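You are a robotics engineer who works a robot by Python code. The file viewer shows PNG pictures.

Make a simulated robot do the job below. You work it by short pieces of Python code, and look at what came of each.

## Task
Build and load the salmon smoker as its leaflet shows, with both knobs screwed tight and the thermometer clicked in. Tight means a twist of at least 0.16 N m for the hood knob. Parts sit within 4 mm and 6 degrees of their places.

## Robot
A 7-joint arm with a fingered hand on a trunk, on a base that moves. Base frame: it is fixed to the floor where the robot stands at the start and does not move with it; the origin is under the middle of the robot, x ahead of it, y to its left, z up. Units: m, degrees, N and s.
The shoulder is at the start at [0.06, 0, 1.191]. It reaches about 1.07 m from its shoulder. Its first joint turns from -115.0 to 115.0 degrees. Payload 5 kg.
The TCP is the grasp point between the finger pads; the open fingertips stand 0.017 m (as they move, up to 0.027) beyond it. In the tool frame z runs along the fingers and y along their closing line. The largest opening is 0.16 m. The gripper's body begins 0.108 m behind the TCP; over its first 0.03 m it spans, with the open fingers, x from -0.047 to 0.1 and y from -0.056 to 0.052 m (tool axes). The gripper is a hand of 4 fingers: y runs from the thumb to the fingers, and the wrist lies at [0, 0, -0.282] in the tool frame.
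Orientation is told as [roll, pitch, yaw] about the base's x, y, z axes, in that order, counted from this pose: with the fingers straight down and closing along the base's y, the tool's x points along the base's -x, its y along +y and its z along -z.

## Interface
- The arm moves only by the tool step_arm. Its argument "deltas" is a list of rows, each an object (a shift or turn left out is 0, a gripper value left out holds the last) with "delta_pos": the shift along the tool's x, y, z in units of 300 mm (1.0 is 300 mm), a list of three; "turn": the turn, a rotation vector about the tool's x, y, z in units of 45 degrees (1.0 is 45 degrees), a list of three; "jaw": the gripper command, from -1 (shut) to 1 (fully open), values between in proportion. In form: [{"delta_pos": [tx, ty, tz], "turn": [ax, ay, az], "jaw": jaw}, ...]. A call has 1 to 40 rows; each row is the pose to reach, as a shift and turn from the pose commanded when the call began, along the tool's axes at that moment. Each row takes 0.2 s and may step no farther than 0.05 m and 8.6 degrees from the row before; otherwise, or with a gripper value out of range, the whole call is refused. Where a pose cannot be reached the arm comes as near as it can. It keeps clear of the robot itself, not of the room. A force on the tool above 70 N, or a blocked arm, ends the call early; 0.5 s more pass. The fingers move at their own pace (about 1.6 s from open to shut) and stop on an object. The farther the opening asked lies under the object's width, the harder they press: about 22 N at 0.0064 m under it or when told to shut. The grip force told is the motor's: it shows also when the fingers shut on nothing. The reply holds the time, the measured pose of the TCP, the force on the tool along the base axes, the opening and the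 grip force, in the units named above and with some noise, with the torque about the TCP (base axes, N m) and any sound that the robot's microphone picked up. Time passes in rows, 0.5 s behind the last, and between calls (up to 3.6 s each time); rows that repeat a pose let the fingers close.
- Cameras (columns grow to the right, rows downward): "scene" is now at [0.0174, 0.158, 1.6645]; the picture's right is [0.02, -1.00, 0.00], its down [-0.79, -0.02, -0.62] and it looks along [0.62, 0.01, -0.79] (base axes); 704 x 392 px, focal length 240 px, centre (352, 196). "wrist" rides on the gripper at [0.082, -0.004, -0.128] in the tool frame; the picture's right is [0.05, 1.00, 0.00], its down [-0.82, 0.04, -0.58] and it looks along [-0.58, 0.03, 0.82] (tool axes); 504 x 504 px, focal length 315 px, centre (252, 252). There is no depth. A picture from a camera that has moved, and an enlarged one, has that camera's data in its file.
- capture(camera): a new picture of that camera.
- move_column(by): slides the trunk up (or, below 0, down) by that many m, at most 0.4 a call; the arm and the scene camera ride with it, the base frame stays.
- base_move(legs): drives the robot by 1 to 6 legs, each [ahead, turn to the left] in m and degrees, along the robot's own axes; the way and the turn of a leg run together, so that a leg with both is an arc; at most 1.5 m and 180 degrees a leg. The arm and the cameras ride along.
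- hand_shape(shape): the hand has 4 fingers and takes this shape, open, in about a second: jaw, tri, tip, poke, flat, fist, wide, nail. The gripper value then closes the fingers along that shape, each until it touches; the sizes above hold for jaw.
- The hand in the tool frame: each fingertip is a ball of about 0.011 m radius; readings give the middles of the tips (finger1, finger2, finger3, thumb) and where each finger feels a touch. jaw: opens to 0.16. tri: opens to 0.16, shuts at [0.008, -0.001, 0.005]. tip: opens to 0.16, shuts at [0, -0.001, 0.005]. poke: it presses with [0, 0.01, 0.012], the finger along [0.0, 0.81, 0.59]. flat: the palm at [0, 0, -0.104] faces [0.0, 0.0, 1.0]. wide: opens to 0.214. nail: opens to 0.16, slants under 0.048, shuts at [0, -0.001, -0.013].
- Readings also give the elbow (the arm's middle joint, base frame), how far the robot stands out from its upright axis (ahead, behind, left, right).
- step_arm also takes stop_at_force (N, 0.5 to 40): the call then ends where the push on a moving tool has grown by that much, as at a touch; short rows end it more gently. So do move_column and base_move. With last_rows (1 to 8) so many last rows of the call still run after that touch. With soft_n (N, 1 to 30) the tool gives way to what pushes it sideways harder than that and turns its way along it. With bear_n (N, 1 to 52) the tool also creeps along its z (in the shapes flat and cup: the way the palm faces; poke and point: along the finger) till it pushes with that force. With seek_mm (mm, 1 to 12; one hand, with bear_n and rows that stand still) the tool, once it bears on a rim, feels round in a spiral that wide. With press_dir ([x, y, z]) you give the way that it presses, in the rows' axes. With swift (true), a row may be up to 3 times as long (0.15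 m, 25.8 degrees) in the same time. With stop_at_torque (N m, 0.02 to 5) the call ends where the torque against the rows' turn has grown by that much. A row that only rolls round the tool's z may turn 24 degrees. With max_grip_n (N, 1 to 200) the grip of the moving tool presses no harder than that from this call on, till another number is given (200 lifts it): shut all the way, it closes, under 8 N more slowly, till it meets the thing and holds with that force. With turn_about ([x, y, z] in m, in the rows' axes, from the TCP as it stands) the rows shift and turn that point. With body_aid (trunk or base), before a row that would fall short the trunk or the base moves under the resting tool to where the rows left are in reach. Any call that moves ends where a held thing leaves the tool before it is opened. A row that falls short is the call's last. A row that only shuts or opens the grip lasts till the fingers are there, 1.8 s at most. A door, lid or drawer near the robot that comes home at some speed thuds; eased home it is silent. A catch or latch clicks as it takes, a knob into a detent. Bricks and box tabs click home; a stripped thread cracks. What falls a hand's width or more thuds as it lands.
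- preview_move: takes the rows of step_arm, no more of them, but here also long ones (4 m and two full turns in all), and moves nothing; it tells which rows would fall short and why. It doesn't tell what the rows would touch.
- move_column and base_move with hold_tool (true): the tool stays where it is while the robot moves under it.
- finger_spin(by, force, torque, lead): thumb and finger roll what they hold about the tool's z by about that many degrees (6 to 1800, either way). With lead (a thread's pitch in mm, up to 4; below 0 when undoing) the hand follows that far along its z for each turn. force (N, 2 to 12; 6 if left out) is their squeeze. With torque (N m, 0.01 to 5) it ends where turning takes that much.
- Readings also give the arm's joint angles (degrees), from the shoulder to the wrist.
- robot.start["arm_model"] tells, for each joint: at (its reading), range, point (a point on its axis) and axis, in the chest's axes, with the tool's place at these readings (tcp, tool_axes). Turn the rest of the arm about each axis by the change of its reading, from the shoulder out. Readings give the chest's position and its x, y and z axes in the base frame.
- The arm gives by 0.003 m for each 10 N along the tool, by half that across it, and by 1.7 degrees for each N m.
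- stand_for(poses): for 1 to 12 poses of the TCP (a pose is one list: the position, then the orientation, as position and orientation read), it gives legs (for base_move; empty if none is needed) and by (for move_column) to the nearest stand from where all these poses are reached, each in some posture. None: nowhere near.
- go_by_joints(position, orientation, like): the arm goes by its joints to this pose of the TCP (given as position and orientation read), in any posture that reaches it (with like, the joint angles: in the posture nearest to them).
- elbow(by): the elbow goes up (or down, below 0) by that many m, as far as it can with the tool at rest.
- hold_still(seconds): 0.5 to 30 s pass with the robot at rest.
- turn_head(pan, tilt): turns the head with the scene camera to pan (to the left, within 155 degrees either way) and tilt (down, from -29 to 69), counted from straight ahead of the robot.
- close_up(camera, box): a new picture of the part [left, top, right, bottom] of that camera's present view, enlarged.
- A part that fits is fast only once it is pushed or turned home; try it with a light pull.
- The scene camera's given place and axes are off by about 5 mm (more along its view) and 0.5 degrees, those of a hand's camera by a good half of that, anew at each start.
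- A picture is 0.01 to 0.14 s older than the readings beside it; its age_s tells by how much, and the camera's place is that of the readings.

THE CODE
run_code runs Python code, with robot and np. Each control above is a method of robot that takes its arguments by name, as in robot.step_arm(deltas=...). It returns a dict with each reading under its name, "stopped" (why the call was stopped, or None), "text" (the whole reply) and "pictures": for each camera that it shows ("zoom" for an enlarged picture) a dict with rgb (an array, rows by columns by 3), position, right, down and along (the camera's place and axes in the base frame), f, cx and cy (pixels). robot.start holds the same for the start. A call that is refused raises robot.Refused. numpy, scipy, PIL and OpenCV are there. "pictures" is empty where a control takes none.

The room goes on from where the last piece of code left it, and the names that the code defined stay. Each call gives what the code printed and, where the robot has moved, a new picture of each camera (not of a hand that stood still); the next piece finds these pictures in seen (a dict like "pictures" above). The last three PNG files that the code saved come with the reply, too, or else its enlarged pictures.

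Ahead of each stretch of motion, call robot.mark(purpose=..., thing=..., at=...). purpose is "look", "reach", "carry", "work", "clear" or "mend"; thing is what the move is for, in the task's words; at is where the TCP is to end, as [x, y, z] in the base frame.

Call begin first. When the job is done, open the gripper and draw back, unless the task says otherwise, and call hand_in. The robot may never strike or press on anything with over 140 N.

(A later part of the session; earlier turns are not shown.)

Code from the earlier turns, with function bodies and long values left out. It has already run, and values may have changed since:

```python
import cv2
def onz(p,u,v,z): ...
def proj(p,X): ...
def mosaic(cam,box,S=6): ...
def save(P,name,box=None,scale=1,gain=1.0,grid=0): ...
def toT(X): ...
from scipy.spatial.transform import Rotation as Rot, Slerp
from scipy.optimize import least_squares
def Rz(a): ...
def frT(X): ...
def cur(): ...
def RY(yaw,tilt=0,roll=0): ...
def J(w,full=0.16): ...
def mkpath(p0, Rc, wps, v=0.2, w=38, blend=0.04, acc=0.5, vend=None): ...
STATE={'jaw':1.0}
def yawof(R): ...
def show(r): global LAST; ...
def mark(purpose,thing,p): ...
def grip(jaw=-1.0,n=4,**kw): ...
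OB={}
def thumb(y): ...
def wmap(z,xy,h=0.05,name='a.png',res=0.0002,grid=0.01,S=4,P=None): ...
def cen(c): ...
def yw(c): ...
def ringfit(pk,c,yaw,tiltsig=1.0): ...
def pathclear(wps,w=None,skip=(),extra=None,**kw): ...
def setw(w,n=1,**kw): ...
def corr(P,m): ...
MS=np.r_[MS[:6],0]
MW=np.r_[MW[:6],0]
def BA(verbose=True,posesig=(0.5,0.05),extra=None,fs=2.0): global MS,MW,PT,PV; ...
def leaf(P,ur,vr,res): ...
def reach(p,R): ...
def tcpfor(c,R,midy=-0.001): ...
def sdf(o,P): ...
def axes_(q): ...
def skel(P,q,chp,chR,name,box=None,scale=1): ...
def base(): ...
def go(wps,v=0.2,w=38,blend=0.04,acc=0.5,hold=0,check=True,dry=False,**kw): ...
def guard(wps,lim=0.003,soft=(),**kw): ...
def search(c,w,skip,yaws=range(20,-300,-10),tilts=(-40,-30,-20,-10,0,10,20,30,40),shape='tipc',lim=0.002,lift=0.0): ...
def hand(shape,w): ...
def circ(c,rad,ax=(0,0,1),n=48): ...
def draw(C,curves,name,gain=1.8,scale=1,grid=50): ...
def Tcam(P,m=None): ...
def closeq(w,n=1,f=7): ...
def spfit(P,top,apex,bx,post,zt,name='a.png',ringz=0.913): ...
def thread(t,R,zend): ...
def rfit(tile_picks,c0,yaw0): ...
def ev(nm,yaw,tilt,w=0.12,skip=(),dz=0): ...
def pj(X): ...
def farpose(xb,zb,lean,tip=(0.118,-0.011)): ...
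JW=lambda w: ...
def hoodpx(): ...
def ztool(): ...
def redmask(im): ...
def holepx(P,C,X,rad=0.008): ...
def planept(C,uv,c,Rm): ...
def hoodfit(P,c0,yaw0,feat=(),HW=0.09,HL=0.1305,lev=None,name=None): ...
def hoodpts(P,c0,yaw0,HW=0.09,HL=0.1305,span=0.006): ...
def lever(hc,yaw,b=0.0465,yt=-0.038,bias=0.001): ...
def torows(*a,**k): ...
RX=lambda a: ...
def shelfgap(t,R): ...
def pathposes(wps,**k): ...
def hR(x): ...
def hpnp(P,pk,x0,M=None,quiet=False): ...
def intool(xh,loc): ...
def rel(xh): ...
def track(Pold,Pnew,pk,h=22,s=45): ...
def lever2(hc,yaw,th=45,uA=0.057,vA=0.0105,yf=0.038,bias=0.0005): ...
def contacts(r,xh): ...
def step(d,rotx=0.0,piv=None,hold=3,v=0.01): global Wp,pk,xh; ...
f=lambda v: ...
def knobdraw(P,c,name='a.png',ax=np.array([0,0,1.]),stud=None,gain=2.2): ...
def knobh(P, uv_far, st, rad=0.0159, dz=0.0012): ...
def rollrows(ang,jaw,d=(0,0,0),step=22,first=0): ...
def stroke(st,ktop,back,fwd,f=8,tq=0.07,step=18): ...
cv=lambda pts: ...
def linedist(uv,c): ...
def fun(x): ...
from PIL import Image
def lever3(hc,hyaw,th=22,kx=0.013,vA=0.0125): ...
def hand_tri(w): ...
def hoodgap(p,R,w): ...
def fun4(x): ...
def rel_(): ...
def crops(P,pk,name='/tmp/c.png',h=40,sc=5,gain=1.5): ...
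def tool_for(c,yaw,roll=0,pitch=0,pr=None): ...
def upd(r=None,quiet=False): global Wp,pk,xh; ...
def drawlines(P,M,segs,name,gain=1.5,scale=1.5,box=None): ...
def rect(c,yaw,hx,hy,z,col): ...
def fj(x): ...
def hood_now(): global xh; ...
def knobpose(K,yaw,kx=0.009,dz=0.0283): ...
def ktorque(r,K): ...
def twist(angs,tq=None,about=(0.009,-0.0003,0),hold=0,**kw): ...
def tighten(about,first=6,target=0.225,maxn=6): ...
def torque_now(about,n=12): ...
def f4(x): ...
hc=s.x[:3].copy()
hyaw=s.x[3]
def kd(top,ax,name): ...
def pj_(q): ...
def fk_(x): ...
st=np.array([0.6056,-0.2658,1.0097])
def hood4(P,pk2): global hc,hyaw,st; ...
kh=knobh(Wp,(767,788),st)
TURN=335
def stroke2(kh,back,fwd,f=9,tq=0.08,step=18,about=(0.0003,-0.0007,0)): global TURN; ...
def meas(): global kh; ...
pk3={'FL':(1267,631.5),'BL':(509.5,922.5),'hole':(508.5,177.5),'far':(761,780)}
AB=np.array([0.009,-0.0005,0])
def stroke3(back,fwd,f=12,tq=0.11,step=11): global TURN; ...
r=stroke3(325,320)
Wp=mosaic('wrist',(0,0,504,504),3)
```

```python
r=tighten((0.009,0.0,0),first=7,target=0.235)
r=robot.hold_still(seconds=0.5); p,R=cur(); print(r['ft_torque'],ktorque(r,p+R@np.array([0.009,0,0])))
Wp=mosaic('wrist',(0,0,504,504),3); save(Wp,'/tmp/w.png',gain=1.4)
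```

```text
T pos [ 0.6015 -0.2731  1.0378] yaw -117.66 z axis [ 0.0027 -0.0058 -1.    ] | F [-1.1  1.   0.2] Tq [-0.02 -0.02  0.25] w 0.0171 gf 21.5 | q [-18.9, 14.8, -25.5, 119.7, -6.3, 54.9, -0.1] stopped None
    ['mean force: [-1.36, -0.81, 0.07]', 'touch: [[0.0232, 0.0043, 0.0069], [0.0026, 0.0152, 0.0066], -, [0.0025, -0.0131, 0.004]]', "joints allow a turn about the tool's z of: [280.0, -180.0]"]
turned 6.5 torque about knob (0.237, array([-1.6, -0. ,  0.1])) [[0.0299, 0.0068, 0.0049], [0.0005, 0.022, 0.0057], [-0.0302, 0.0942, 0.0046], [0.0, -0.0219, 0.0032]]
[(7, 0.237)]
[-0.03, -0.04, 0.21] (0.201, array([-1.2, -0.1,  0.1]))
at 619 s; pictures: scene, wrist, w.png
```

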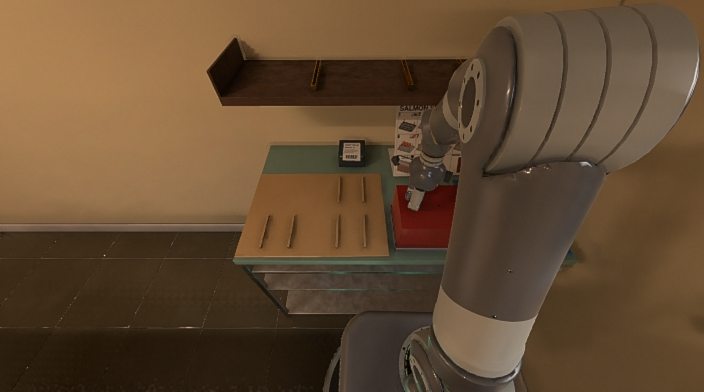

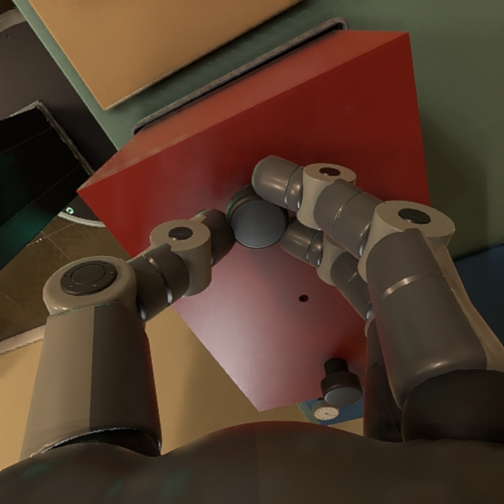

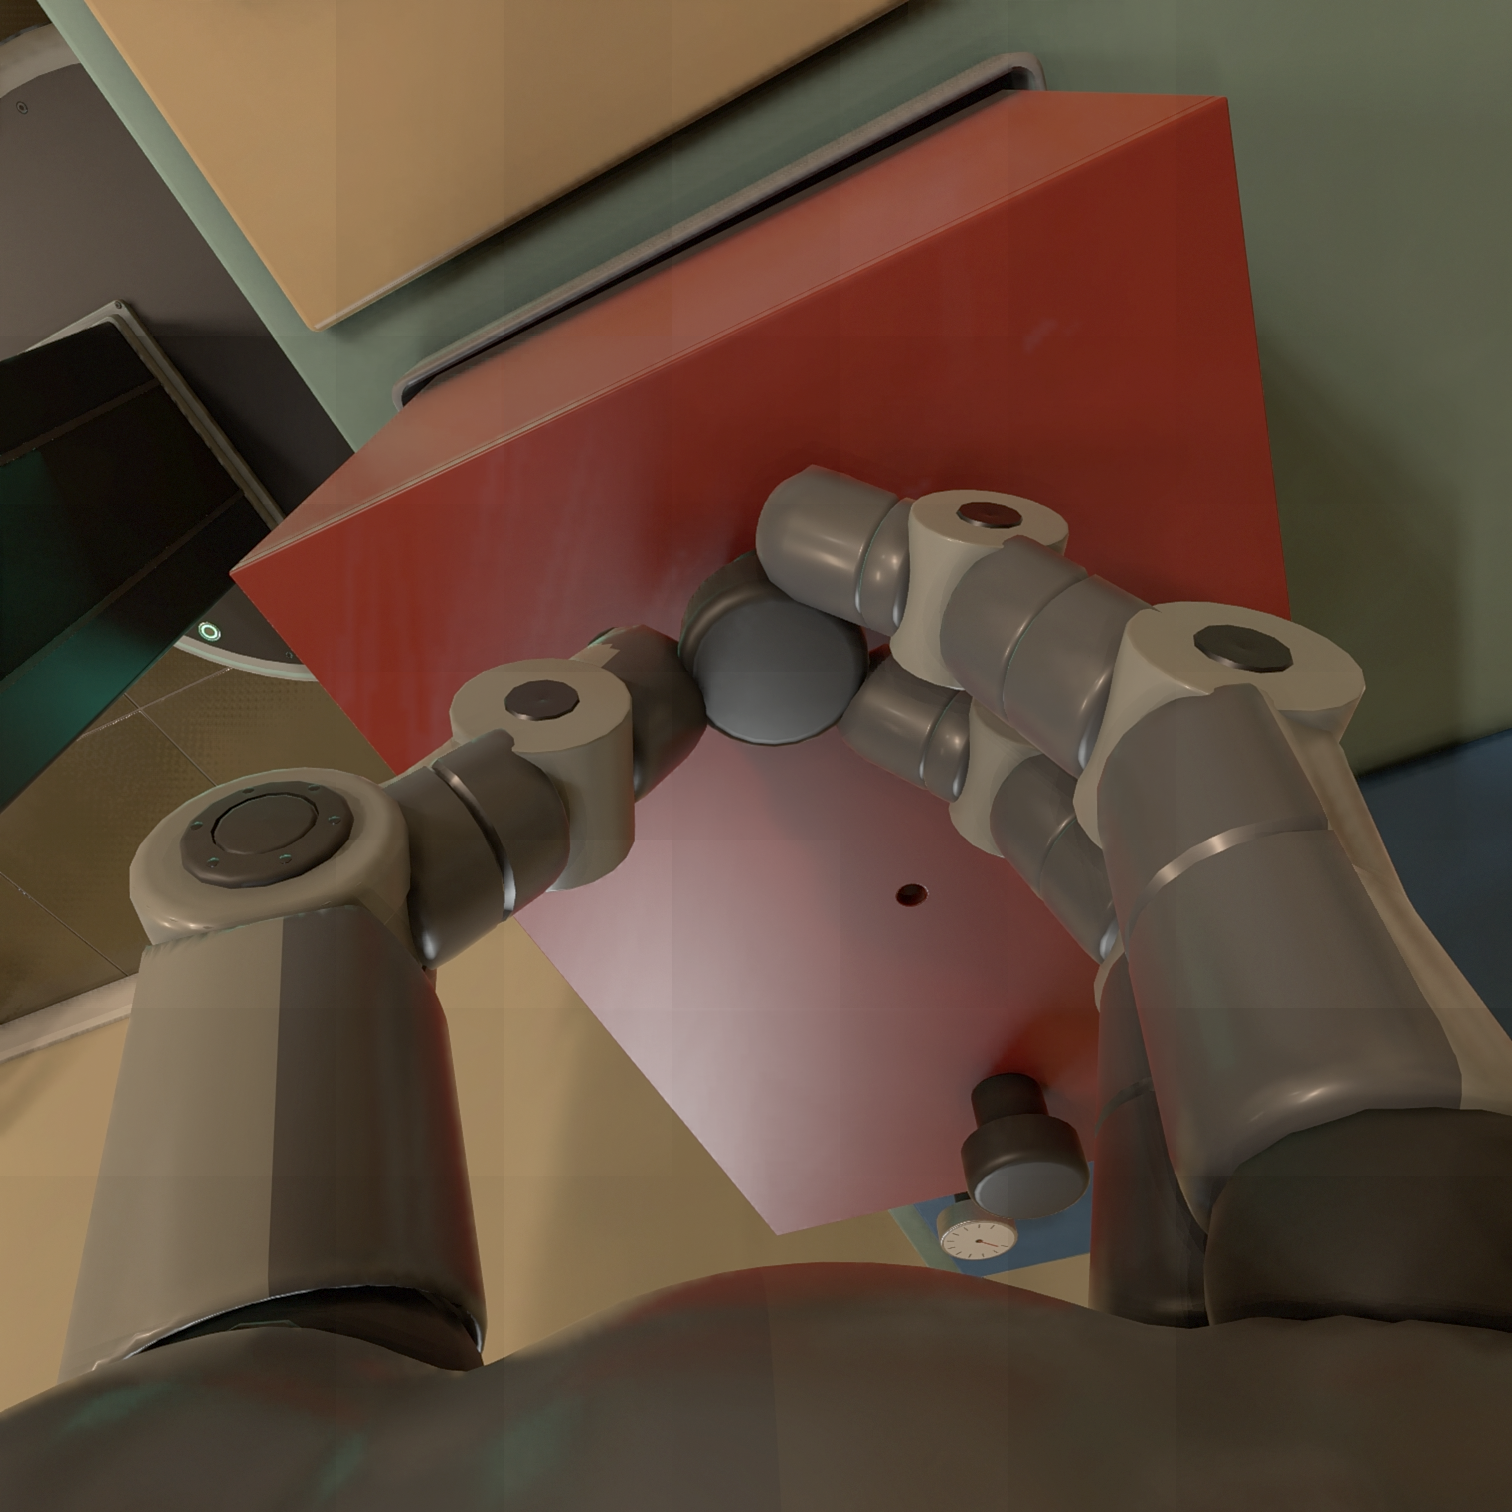

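```python
hood4(Wp,{'FL':(230,573),'BL':(1227,97),'FR':(778,1235),'hole':(911.5,895)})
print('knob top',knobh(Wp,(777,746),st))
a=np.clip(255*(Wp['rgb']/255.)**(1/1.6),0,255).astype(np.uint8)
Image.fromarray(np.hstack([cv2.resize(a[y:y+120,x:x+120],None,fx=6,fy=6,interpolation=cv2.INTER_CUBIC) for x,y in ((370,330),(960,30))])).save('/tmp/a.png')
Sp=mosaic('scene',(385,178,502,256),6); drawlines(Sp,MS,[],'/tmp/s.png',scale=2)
```

```text
hood [ 0.6046 -0.3514  1.0105 -0.9968] [-0.1 -0.3 -0.3  0.2 -0.1  0.4  0.7 -0.2]
knob top 0.027799999999999603
at 619 s; pictures: a.png, s.png
```

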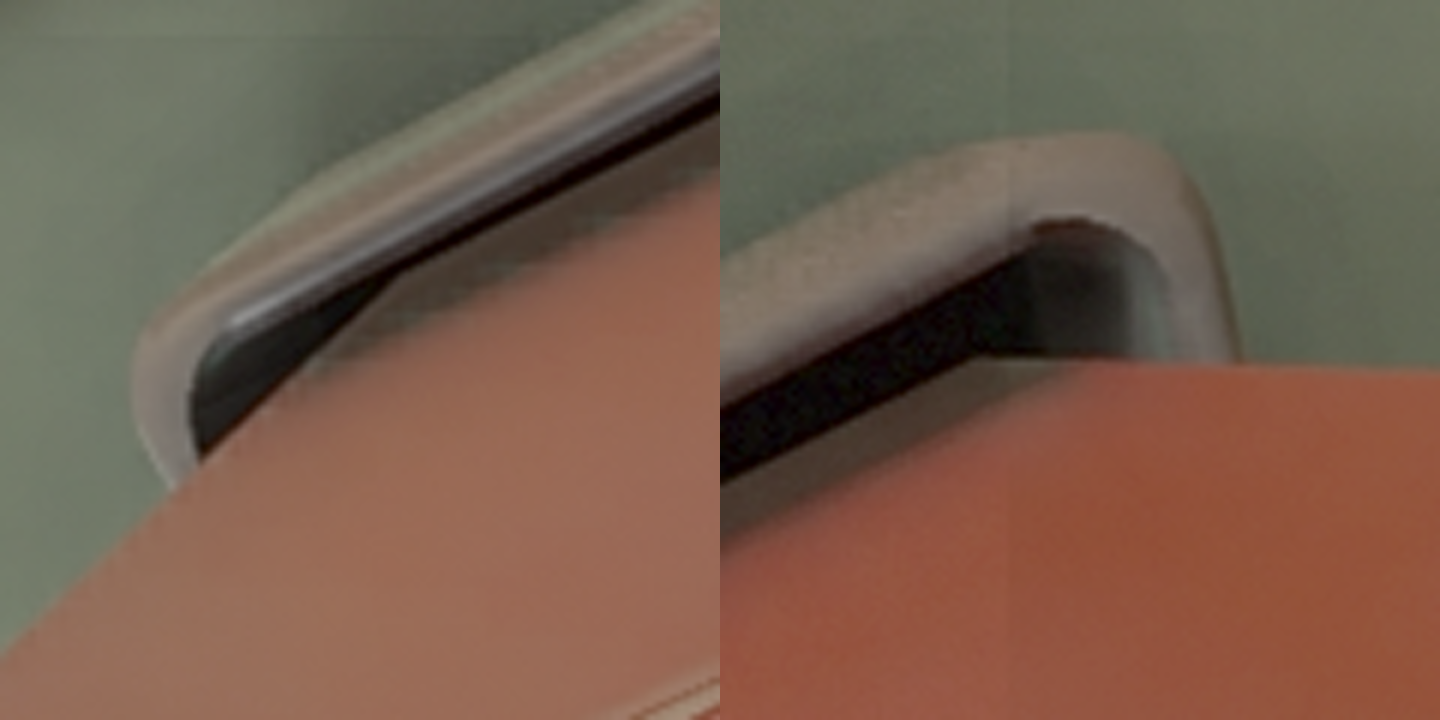

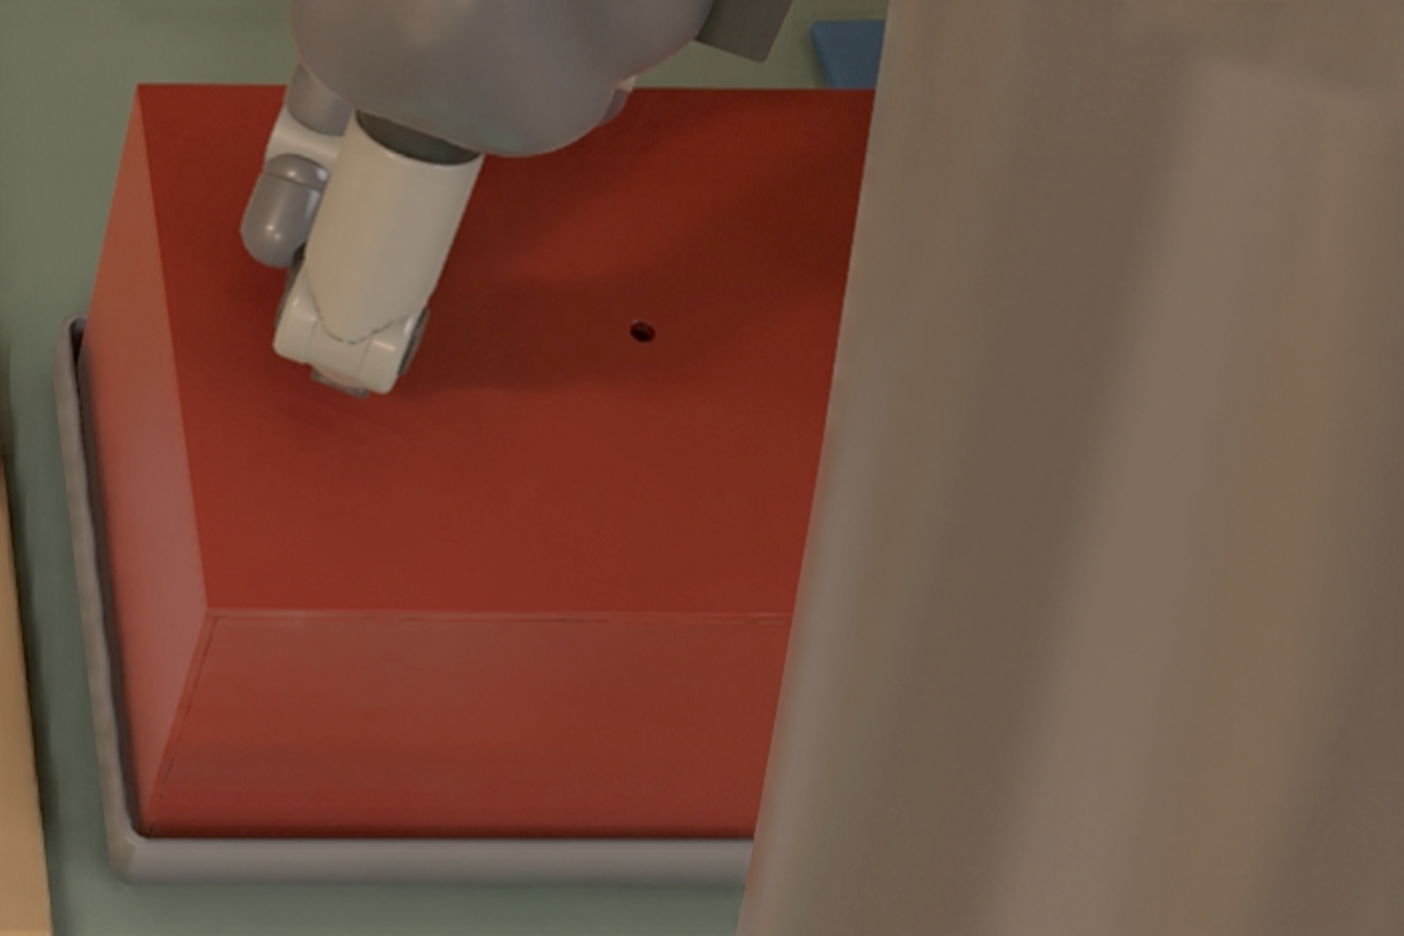

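```python
CW=corr(Wp,MW)
for z in (0.8875,0.890):
    for nm,uv in {'front in':(402.5,404),'front out':(397,409),'left in F':(420,382.5),'left in B':(981.7,87.5),'back in':(1038,87),'back out':(1046.5,87)}.items():
        q=toT(onz(CW,*uv,z)); print(z,nm,q[:2].round(4),'in hood frame',(Rz(-hyaw)@(q-hc))[:2].round(4))
for nm,uv in {'bFL':(370+395/6,330+278/6),'bBL':(960+(978-720)/6,30+355/6)}.items():
    print(nm,[(Rz(-hyaw)@(toT(onz(CW,*uv,z))-hc))[:2].round(4) for z in (0.8645,0.866)])
```

```text
0.8875 front in [ 0.5113 -0.2197] in hood frame [-0.0956  0.13  ]
0.8875 front out [ 0.5089 -0.2202] in hood frame [-0.0979  0.1295]
0.8875 left in F [ 0.5196 -0.2169] in hood frame [-0.0873  0.133 ]
0.8875 left in B [ 0.688  -0.2177] in hood frame [0.0811 0.1351]
0.8875 back in [ 0.7007 -0.2234] in hood frame [0.0939 0.1296]
0.8875 back out [ 0.7026 -0.2243] in hood frame [0.0958 0.1287]
0.89 front in [ 0.5123 -0.2195] in hood frame [-0.0945  0.1303]
0.89 front out [ 0.51 -0.22] in hood frame [-0.0968  0.1297]
0.89 left in F [ 0.5206 -0.2167] in hood frame [-0.0863  0.1332]
0.89 left in B [ 0.6875 -0.2174] in hood frame [0.0806 0.1353]
0.89 back in [ 0.7001 -0.2231] in hood frame [0.0933 0.1299]
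0.89 back out [ 0.702 -0.224] in hood frame [0.0953 0.129 ]
bFL [array([-0.091 ,  0.1304]), array([-0.0904,  0.1305])]
bBL [array([0.0905, 0.1305]), array([0.0902, 0.1306])]
at 619 s; pictures: none, as the robot has not moved
```

```python
OB.pop('stud1',None); OB['knob1']=('c',st[0],st[1],0.016,1.01,1.0395); OB['hood']=('b',hc[0],hc[1],0.09,0.1305,0.865,1.0104,0)
HC=hc.copy()
TH=np.array([0.5341,-0.7094,0.9102]); Rt=RY(-85)
p,R=cur()
wps=[(p+[0,-0.004,0.04],R,J(0.10)),(np.array([0.545,-0.66,1.085]),RY(-90),J(0.075)),(TH+[0,0,0.040],Rt,J(0.068))]
sv=dict(STATE); STATE.update(shape='tip',jaw=1.0,aim=None)
print(pathclear(wps,blend=0.05)); go(wps,dry=True)
mark('clear','left hood knob',p+[0,0,0.04])
r=robot.hand_shape(shape='tip'); STATE.update(shape='tip',jaw=1.0,full=0.16,aim=None); show(r)
mark('reach','thermometer',TH)
r=go(wps,v=0.2,blend=[0.025,0.06],hold=1)
Wp=mosaic('wrist',(0,0,504,504),3); save(Wp,'/tmp/w.png',gain=1.4)
wmap(0.9102,TH[:2],h=0.035,name='/tmp/a.png',res=0.0001,P=mosaic('wrist',(190,130,320,260),6))
```

```text
[(0.0178, 'hood', array([ 0.602, -0.274,  1.045])), (0.0261, 'knob2', array([ 0.58 , -0.421,  1.081])), (0.0285, 'thermo', array([ 0.534, -0.709,  0.95 ]))]
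17 every row is in reach
fingertips at the last pose, as now bent (base frame): [[0.804, -0.319, 0.943], [0.834, -0.336, 0.941], [0.91, -0.319, 0.942], [0.798, -0.361, 0.944]]
T pos [ 0.6025 -0.2733  1.0391] yaw -117.94 z axis [ 0.0024 -0.0063 -1.    ] | F [ 0.   1.  -0.5] Tq [-0.   -0.02  0.  ] w 0.1594 gf 0.0 | q [-18.9, 14.8, -25.5, 119.6, -6.3, 54.9, 0.2] stopped None
T pos [ 0.533  -0.7089  0.9467] yaw -84.93 z axis [-0.0001  0.0059 -1.    ] | F [-0.6  0.2  0.7] Tq [-0.01  0.02  0.02] w 0.0682 gf 0.1 | q [34.3, 43.9, -23.4, 89.4, 4.6, 60.2, -87.9] stopped None
    ["joints allow a turn about the tool's z of: [340.0, -120.0]"]
at 624 s; pictures: scene, wrist, w.png, a.png
```

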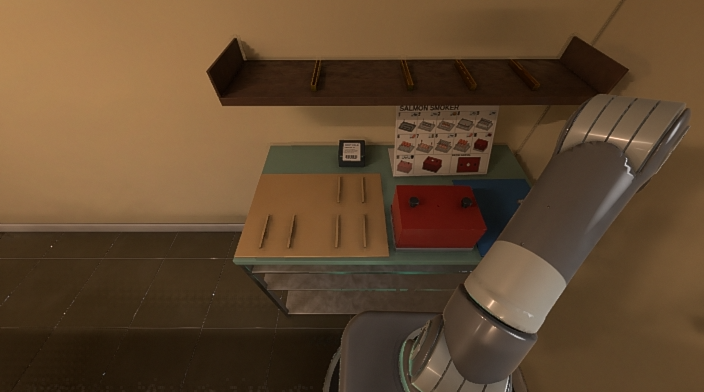

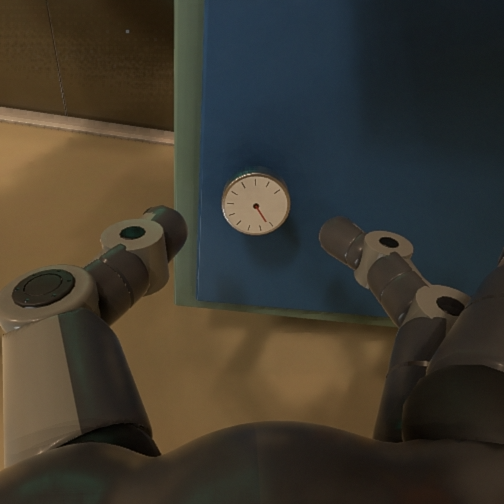

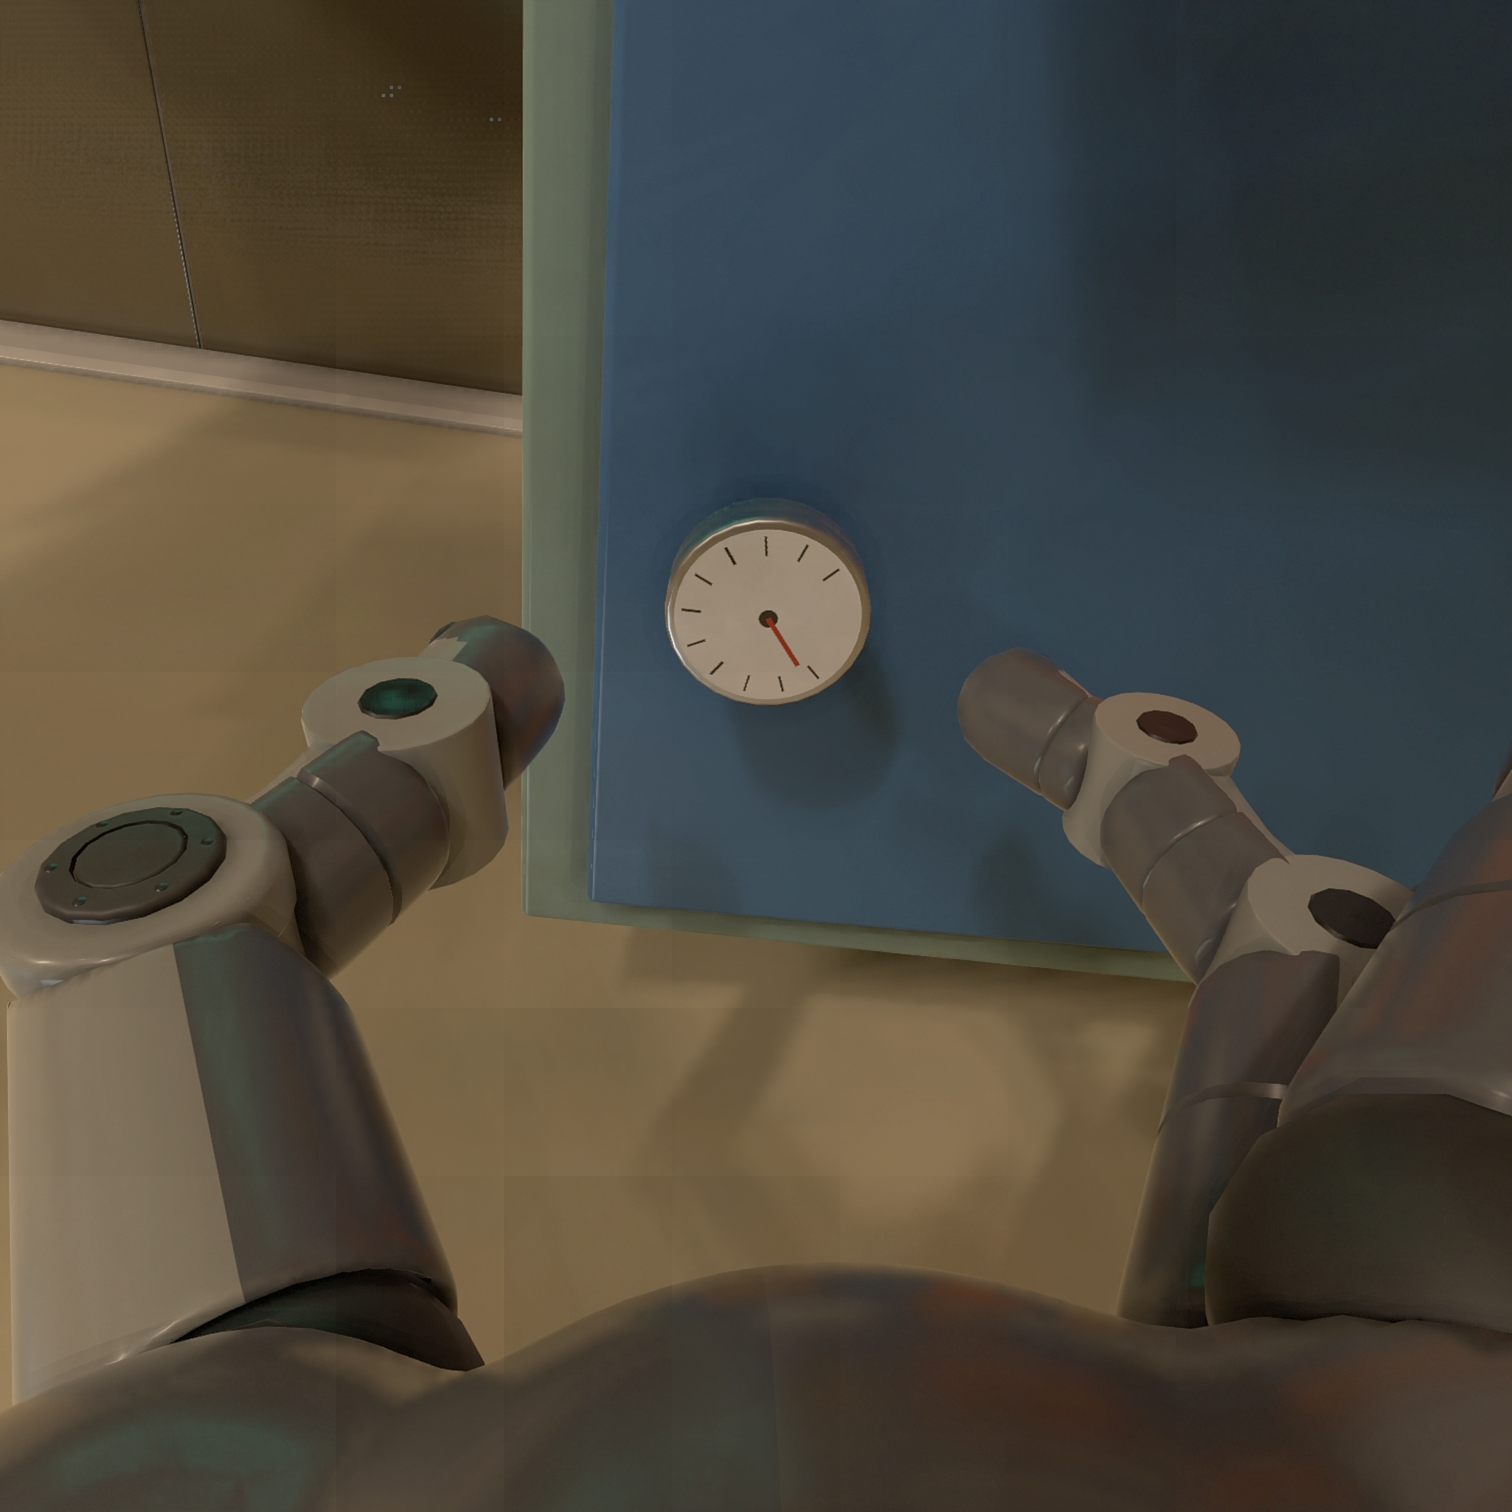

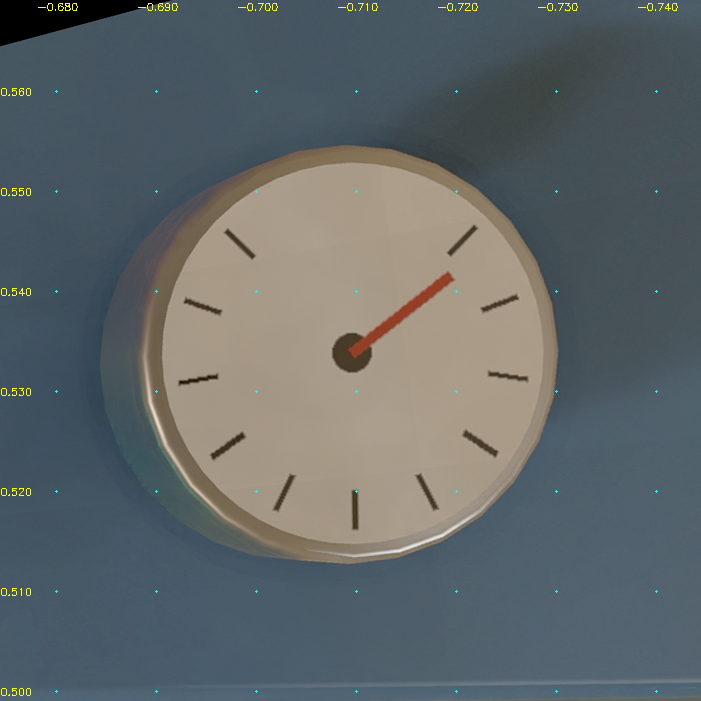

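```python
L=mosaic('scene',(390,148,507,182),6); save(L,'/tmp/l.png',scale=2.2,gain=1.4)
Sp=mosaic('scene',(385,178,502,256),6); drawlines(Sp,MS,[],'/tmp/s.png',scale=2)
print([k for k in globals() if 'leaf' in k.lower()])
```

```text
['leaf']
at 624 s; pictures: l.png, s.png
```

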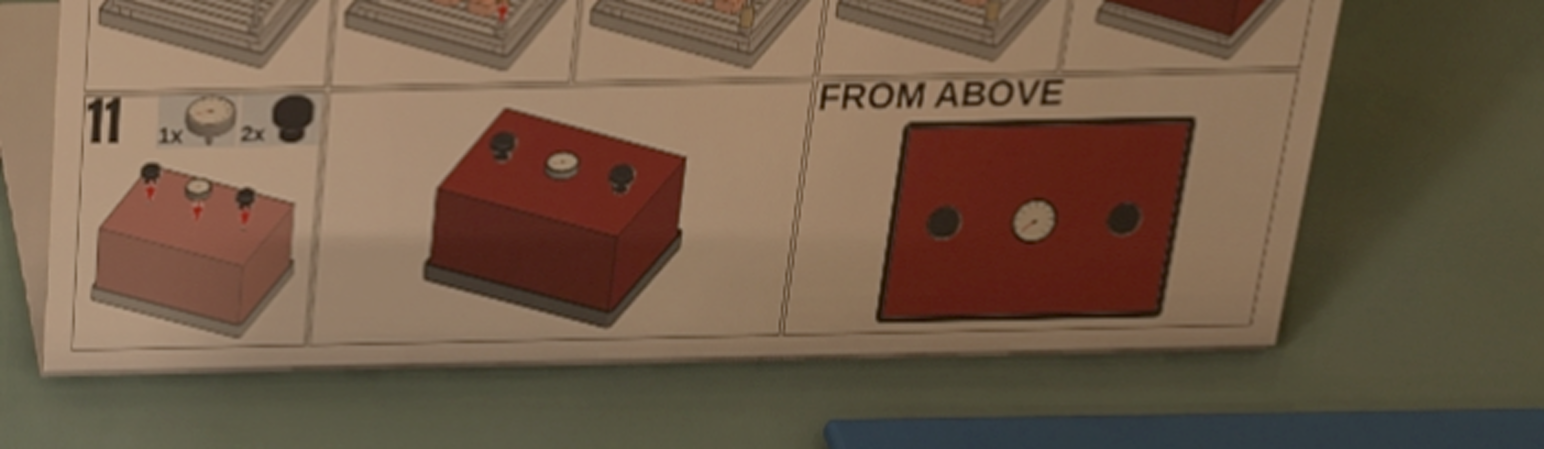

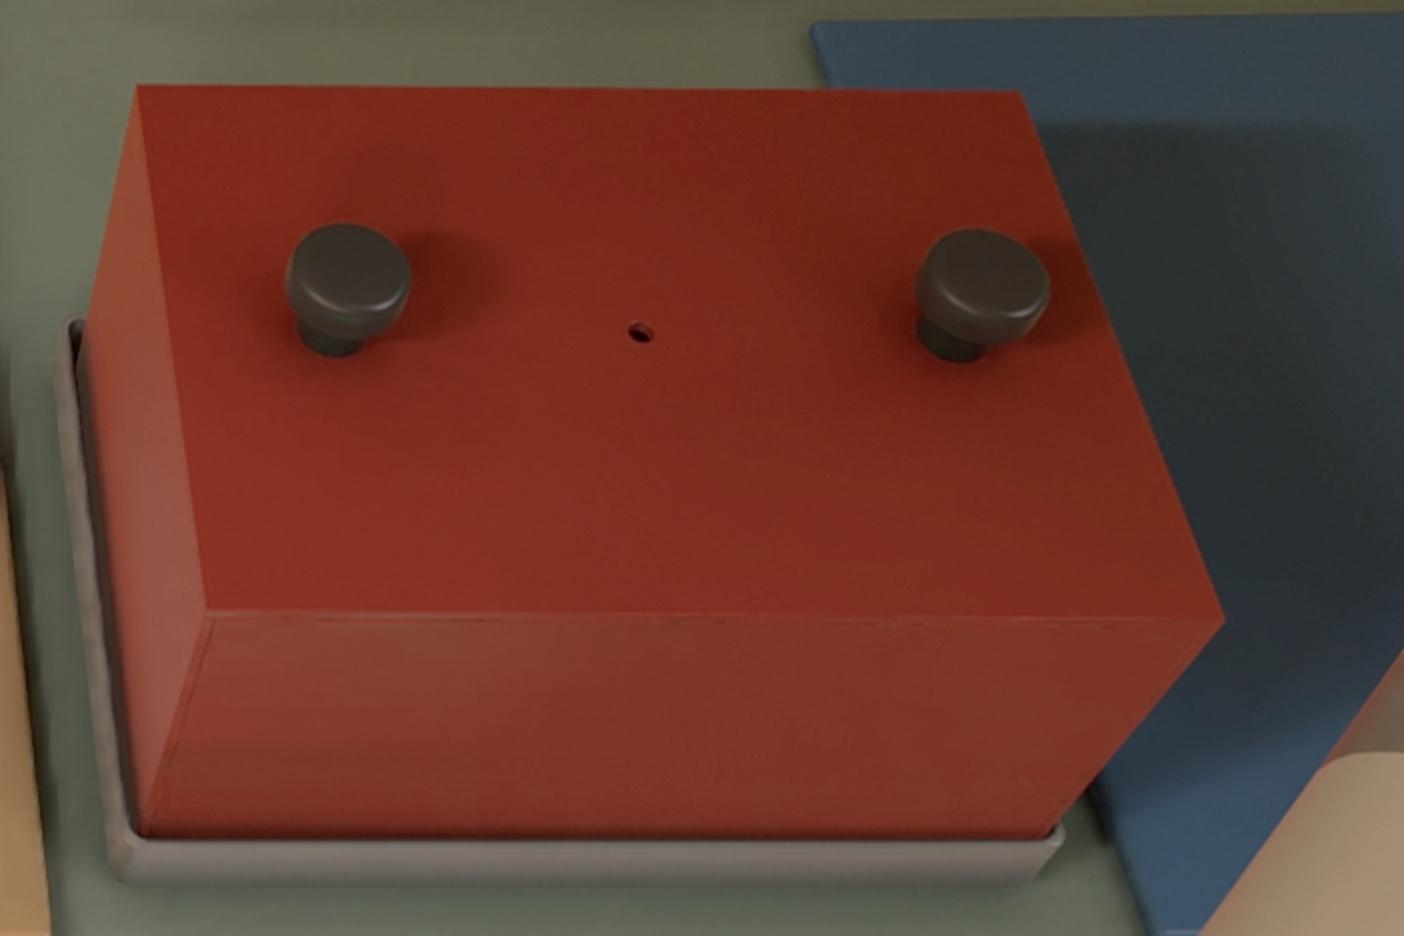

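```python
TH=np.array([0.5338,-0.7096,0.9102])
tt=tcpfor([TH[0],TH[1],TH[2]-0.0048],Rt); print(tt)
STATE['aim']=None
r=go([(tt,Rt,J(0.054))],v=0.06,hold=1); e=cur()[0]-tt; print(e)
p,R=cur(); d=R.T@(tt-p)
r=robot.step_arm(deltas=[{'delta_pos':[float(x/0.3) for x in d*0.8],'jaw':J(0.054)}]*int(np.linalg.norm(d)>0.0012)+[{'delta_pos':[float(x/0.3) for x in d*0.8],'jaw':J(0.028)}]*2,max_grip_n=14); STATE['jaw']=J(0.028); STATE['aim']=None; show(r); print(r['fingertips'])
p,R=cur(); TT=R.T@(TH-p); print('dial top in tool',TT.round(4))
Z=mosaic('wrist',(200,170,312,282),4); save(Z,'/tmp/a.png',scale=2,gain=1.5)
```

```text
[ 0.5348 -0.7095  0.9104]
T pos [ 0.5347 -0.7111  0.911 ] yaw -84.90 z axis [-0.0015 -0.0025 -1.    ] | F [0.9 0.5 1.3] Tq [-0.01 -0.    0.01] w 0.0543 gf 0.0 | q [34.9, 47.1, -22.2, 89.3, 6.8, 55.9, -87.0] stopped None
    ["joints allow a turn about the tool's z of: [320.0, -120.0]"]
[-0.0001 -0.0016  0.0006]
T pos [ 0.5343 -0.7085  0.9098] yaw -84.84 z axis [-0.0013 -0.0017 -1.    ] | F [-0.2 -0.6  0.4] Tq [ 0.06 -0.02 -0.01] w 0.0378 gf 13.7 | q [34.8, 47.1, -22.2, 89.6, 6.9, 55.7, -86.9] stopped None
    ['mean force: [-0.18, -0.25, -0.12]', 'touch: [-, [-0.0011, 0.02, 0.0057], -, [0.0009, -0.0213, 0.0045]]', "joints allow a turn about the tool's z of: [320.0, -120.0]"]
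[[0.0299, 0.1072, -0.0019], [0.0, 0.0281, 0.0056], [-0.0297, 0.1079, -0.0014], [0.0004, -0.0307, 0.0045]]
dial top in tool [-0.001  -0.0006 -0.0004]
at 627 s; pictures: scene, wrist, a.png
```

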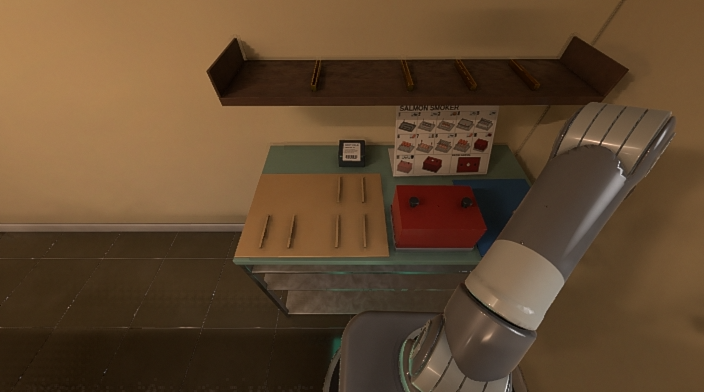

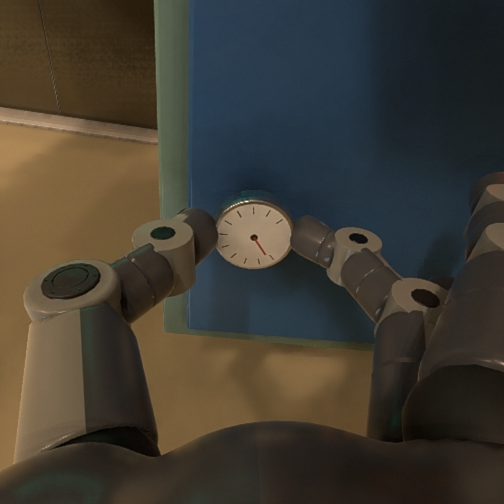

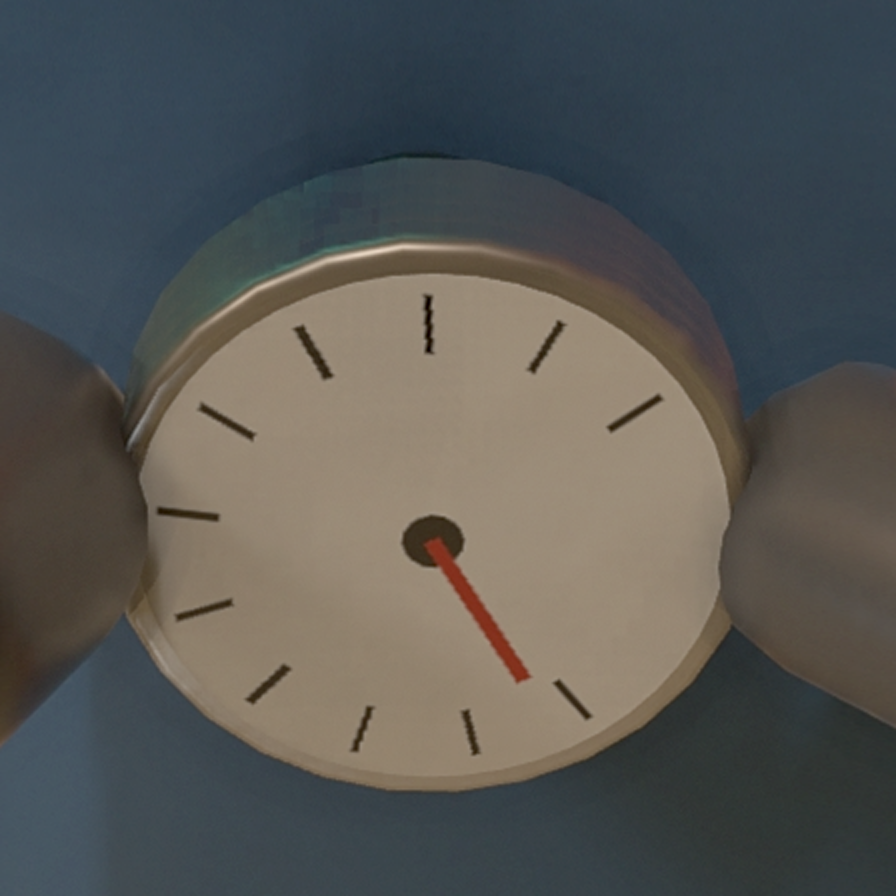

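```python
TA=np.radians(np.arange(-135,136,27))
def dialpose(Z,ends,hub,x0=None,sc=2):
    C=corr(Z,MW); p,R=cur()
    def pts(x):
        Rd=Rot.from_euler('zxy',x[3:6],degrees=True).as_matrix()
        L=np.c_[0.0177*np.cos(TA),0.0177*np.sin(TA),0*TA]; L=np.vstack([L,[0,0,-0.0003]])
        return x[:3]+L@Rd.T,Rd
    uv=np.vstack([ends,[hub]])/sc
    def fn(x): return (np.array([np.array(proj(C,frT(p+R@q)))[:2] for q in pts(x)[0]])-uv).ravel()
    s=least_squares(fn,x0 if x0 is not None else [0,0,0,-90,0,0],x_scale=[1e-3]*3+[1]*3); Rd=pts(s.x)[1]
    print('dial in tool',s.x[:3].round(4),s.x[3:].round(2),'rms',np.sqrt((s.fun**2).mean()).round(2),'axis T',(R@Rd[:,2]).round(3),'12h dir',np.degrees(np.arctan2(*(R@Rd[:,0])[[1,0]])).round(1),'centre T',(p+R@s.x[:3]).round(4))
    return s.x,Rd
ends=np.array([(662,398),(562,322),(428,295),(299,327),(201,406),(158,511),(176,618),(250,701),(355,751),(476,754),(589,718)],float)
try: xd,Rd=dialpose(Z,ends,(433,541))
except Exception as e: print(e)
xd2,Rd2=dialpose(Z,ends[::-1],(433,541))
```

```text
dial in tool [-0.0001 -0.0008  0.0013] [-97.22   5.95 115.48] rms 5.04 axis T [-0.183  0.886  0.427] 12h dir -172.6 centre T [ 0.5334 -0.7087  0.9085]
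dial in tool [-0.0007 -0.0008  0.0003] [-84.77   0.51   0.27] rms 0.56 axis T [-0.011  0.002 -1.   ] 12h dir 179.9 centre T [ 0.5335 -0.7093  0.9095]
at 627 s; pictures: none, as the robot has not moved
```

```python
xd,Rd=xd2,Rd2
p,R=cur(); Rh=RY(-265.3); th=HC+[0,0,0.058]-Rh@xd[:3]
OB['thermo']=('c',0.5338,-0.7096,0.012,0.8675,0.898)
wps=[(p+[0,0,0.05],R),(np.array([0.55,-0.67,1.105]),RY(-135)),(np.array([0.596,-0.41,1.11]),RY(-235)),(th,Rh)]
ex=np.array([[0,0,0.04,0.004],[0,0,0.006,0.021]])
print(pathclear(wps,w=0.038,extra=ex,skip=['thermo'],blend=0.04)); STATE['aim']=None
go(wps,dry=True)
mark('carry','thermometer',HC+[0,0,0.016])
p0,Rc=cur(); path=mkpath(p0,Rc,wps,0.12,38,[0.012,0.05,0.035],0.8); print(len(path),[((q[0]-p0)*1000).round(0).tolist() for q in path[:6]])
r=go(wps,v=0.12,blend=[0.012,0.05,0.035],acc=0.8,hold=2); print(r['fingertips'])
Wp=mosaic('wrist',(0,0,504,504),3); save(Wp,'/tmp/w.png',gain=1.4)
Z=mosaic('wrist',(200,170,312,282),4); save(Z,'/tmp/a.png',scale=2,gain=1.5)
```

```text
[(0.0144, 'hood', array([ 0.604, -0.352,  1.069])), (0.0226, 'knob2', array([ 0.595, -0.416,  1.106])), (0.1248, 'wall', array([ 0.549, -0.671,  1.087]))]
28 every row is in reach
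fingertips at the last pose, as now bent (base frame): [[0.63, -0.088, 1.071], [0.678, -0.018, 1.064], [0.595, -0.039, 1.07], [0.727, 0.015, 1.065]]
30 [[0.0, 0.0, 3.0], [0.0, 0.0, 12.0], [0.0, 0.0, 27.0], [0.0, 0.0, 47.0], [2.0, 5.0, 70.0], [4.0, 11.0, 91.0]]
T pos [ 0.6042 -0.3528  1.0702] yaw -265.28 z axis [ 0.0031  0.0022 -1.    ] | F [-0.4 -0.1 -0.3] Tq [ 0.    0.02 -0.05] w 0.0378 gf 14.0 | q [-48.9, 42.7, -83.7, 114.6, 24.0, 80.4, 96.5] stopped None
    ['mean force: [0.15, -0.06, -0.15]', 'touch: [-, [-0.0009, 0.0198, 0.0057], -, [0.0007, -0.0214, 0.0037]]', "joints allow a turn about the tool's z of: [140.0, -310.0]"]
[[0.0301, 0.0947, 0.0038], [0.0, 0.0281, 0.0056], [-0.0296, 0.0947, 0.005], [0.0004, -0.0307, 0.0045]]
at 634 s; pictures: scene, wrist, w.png, a.png
```

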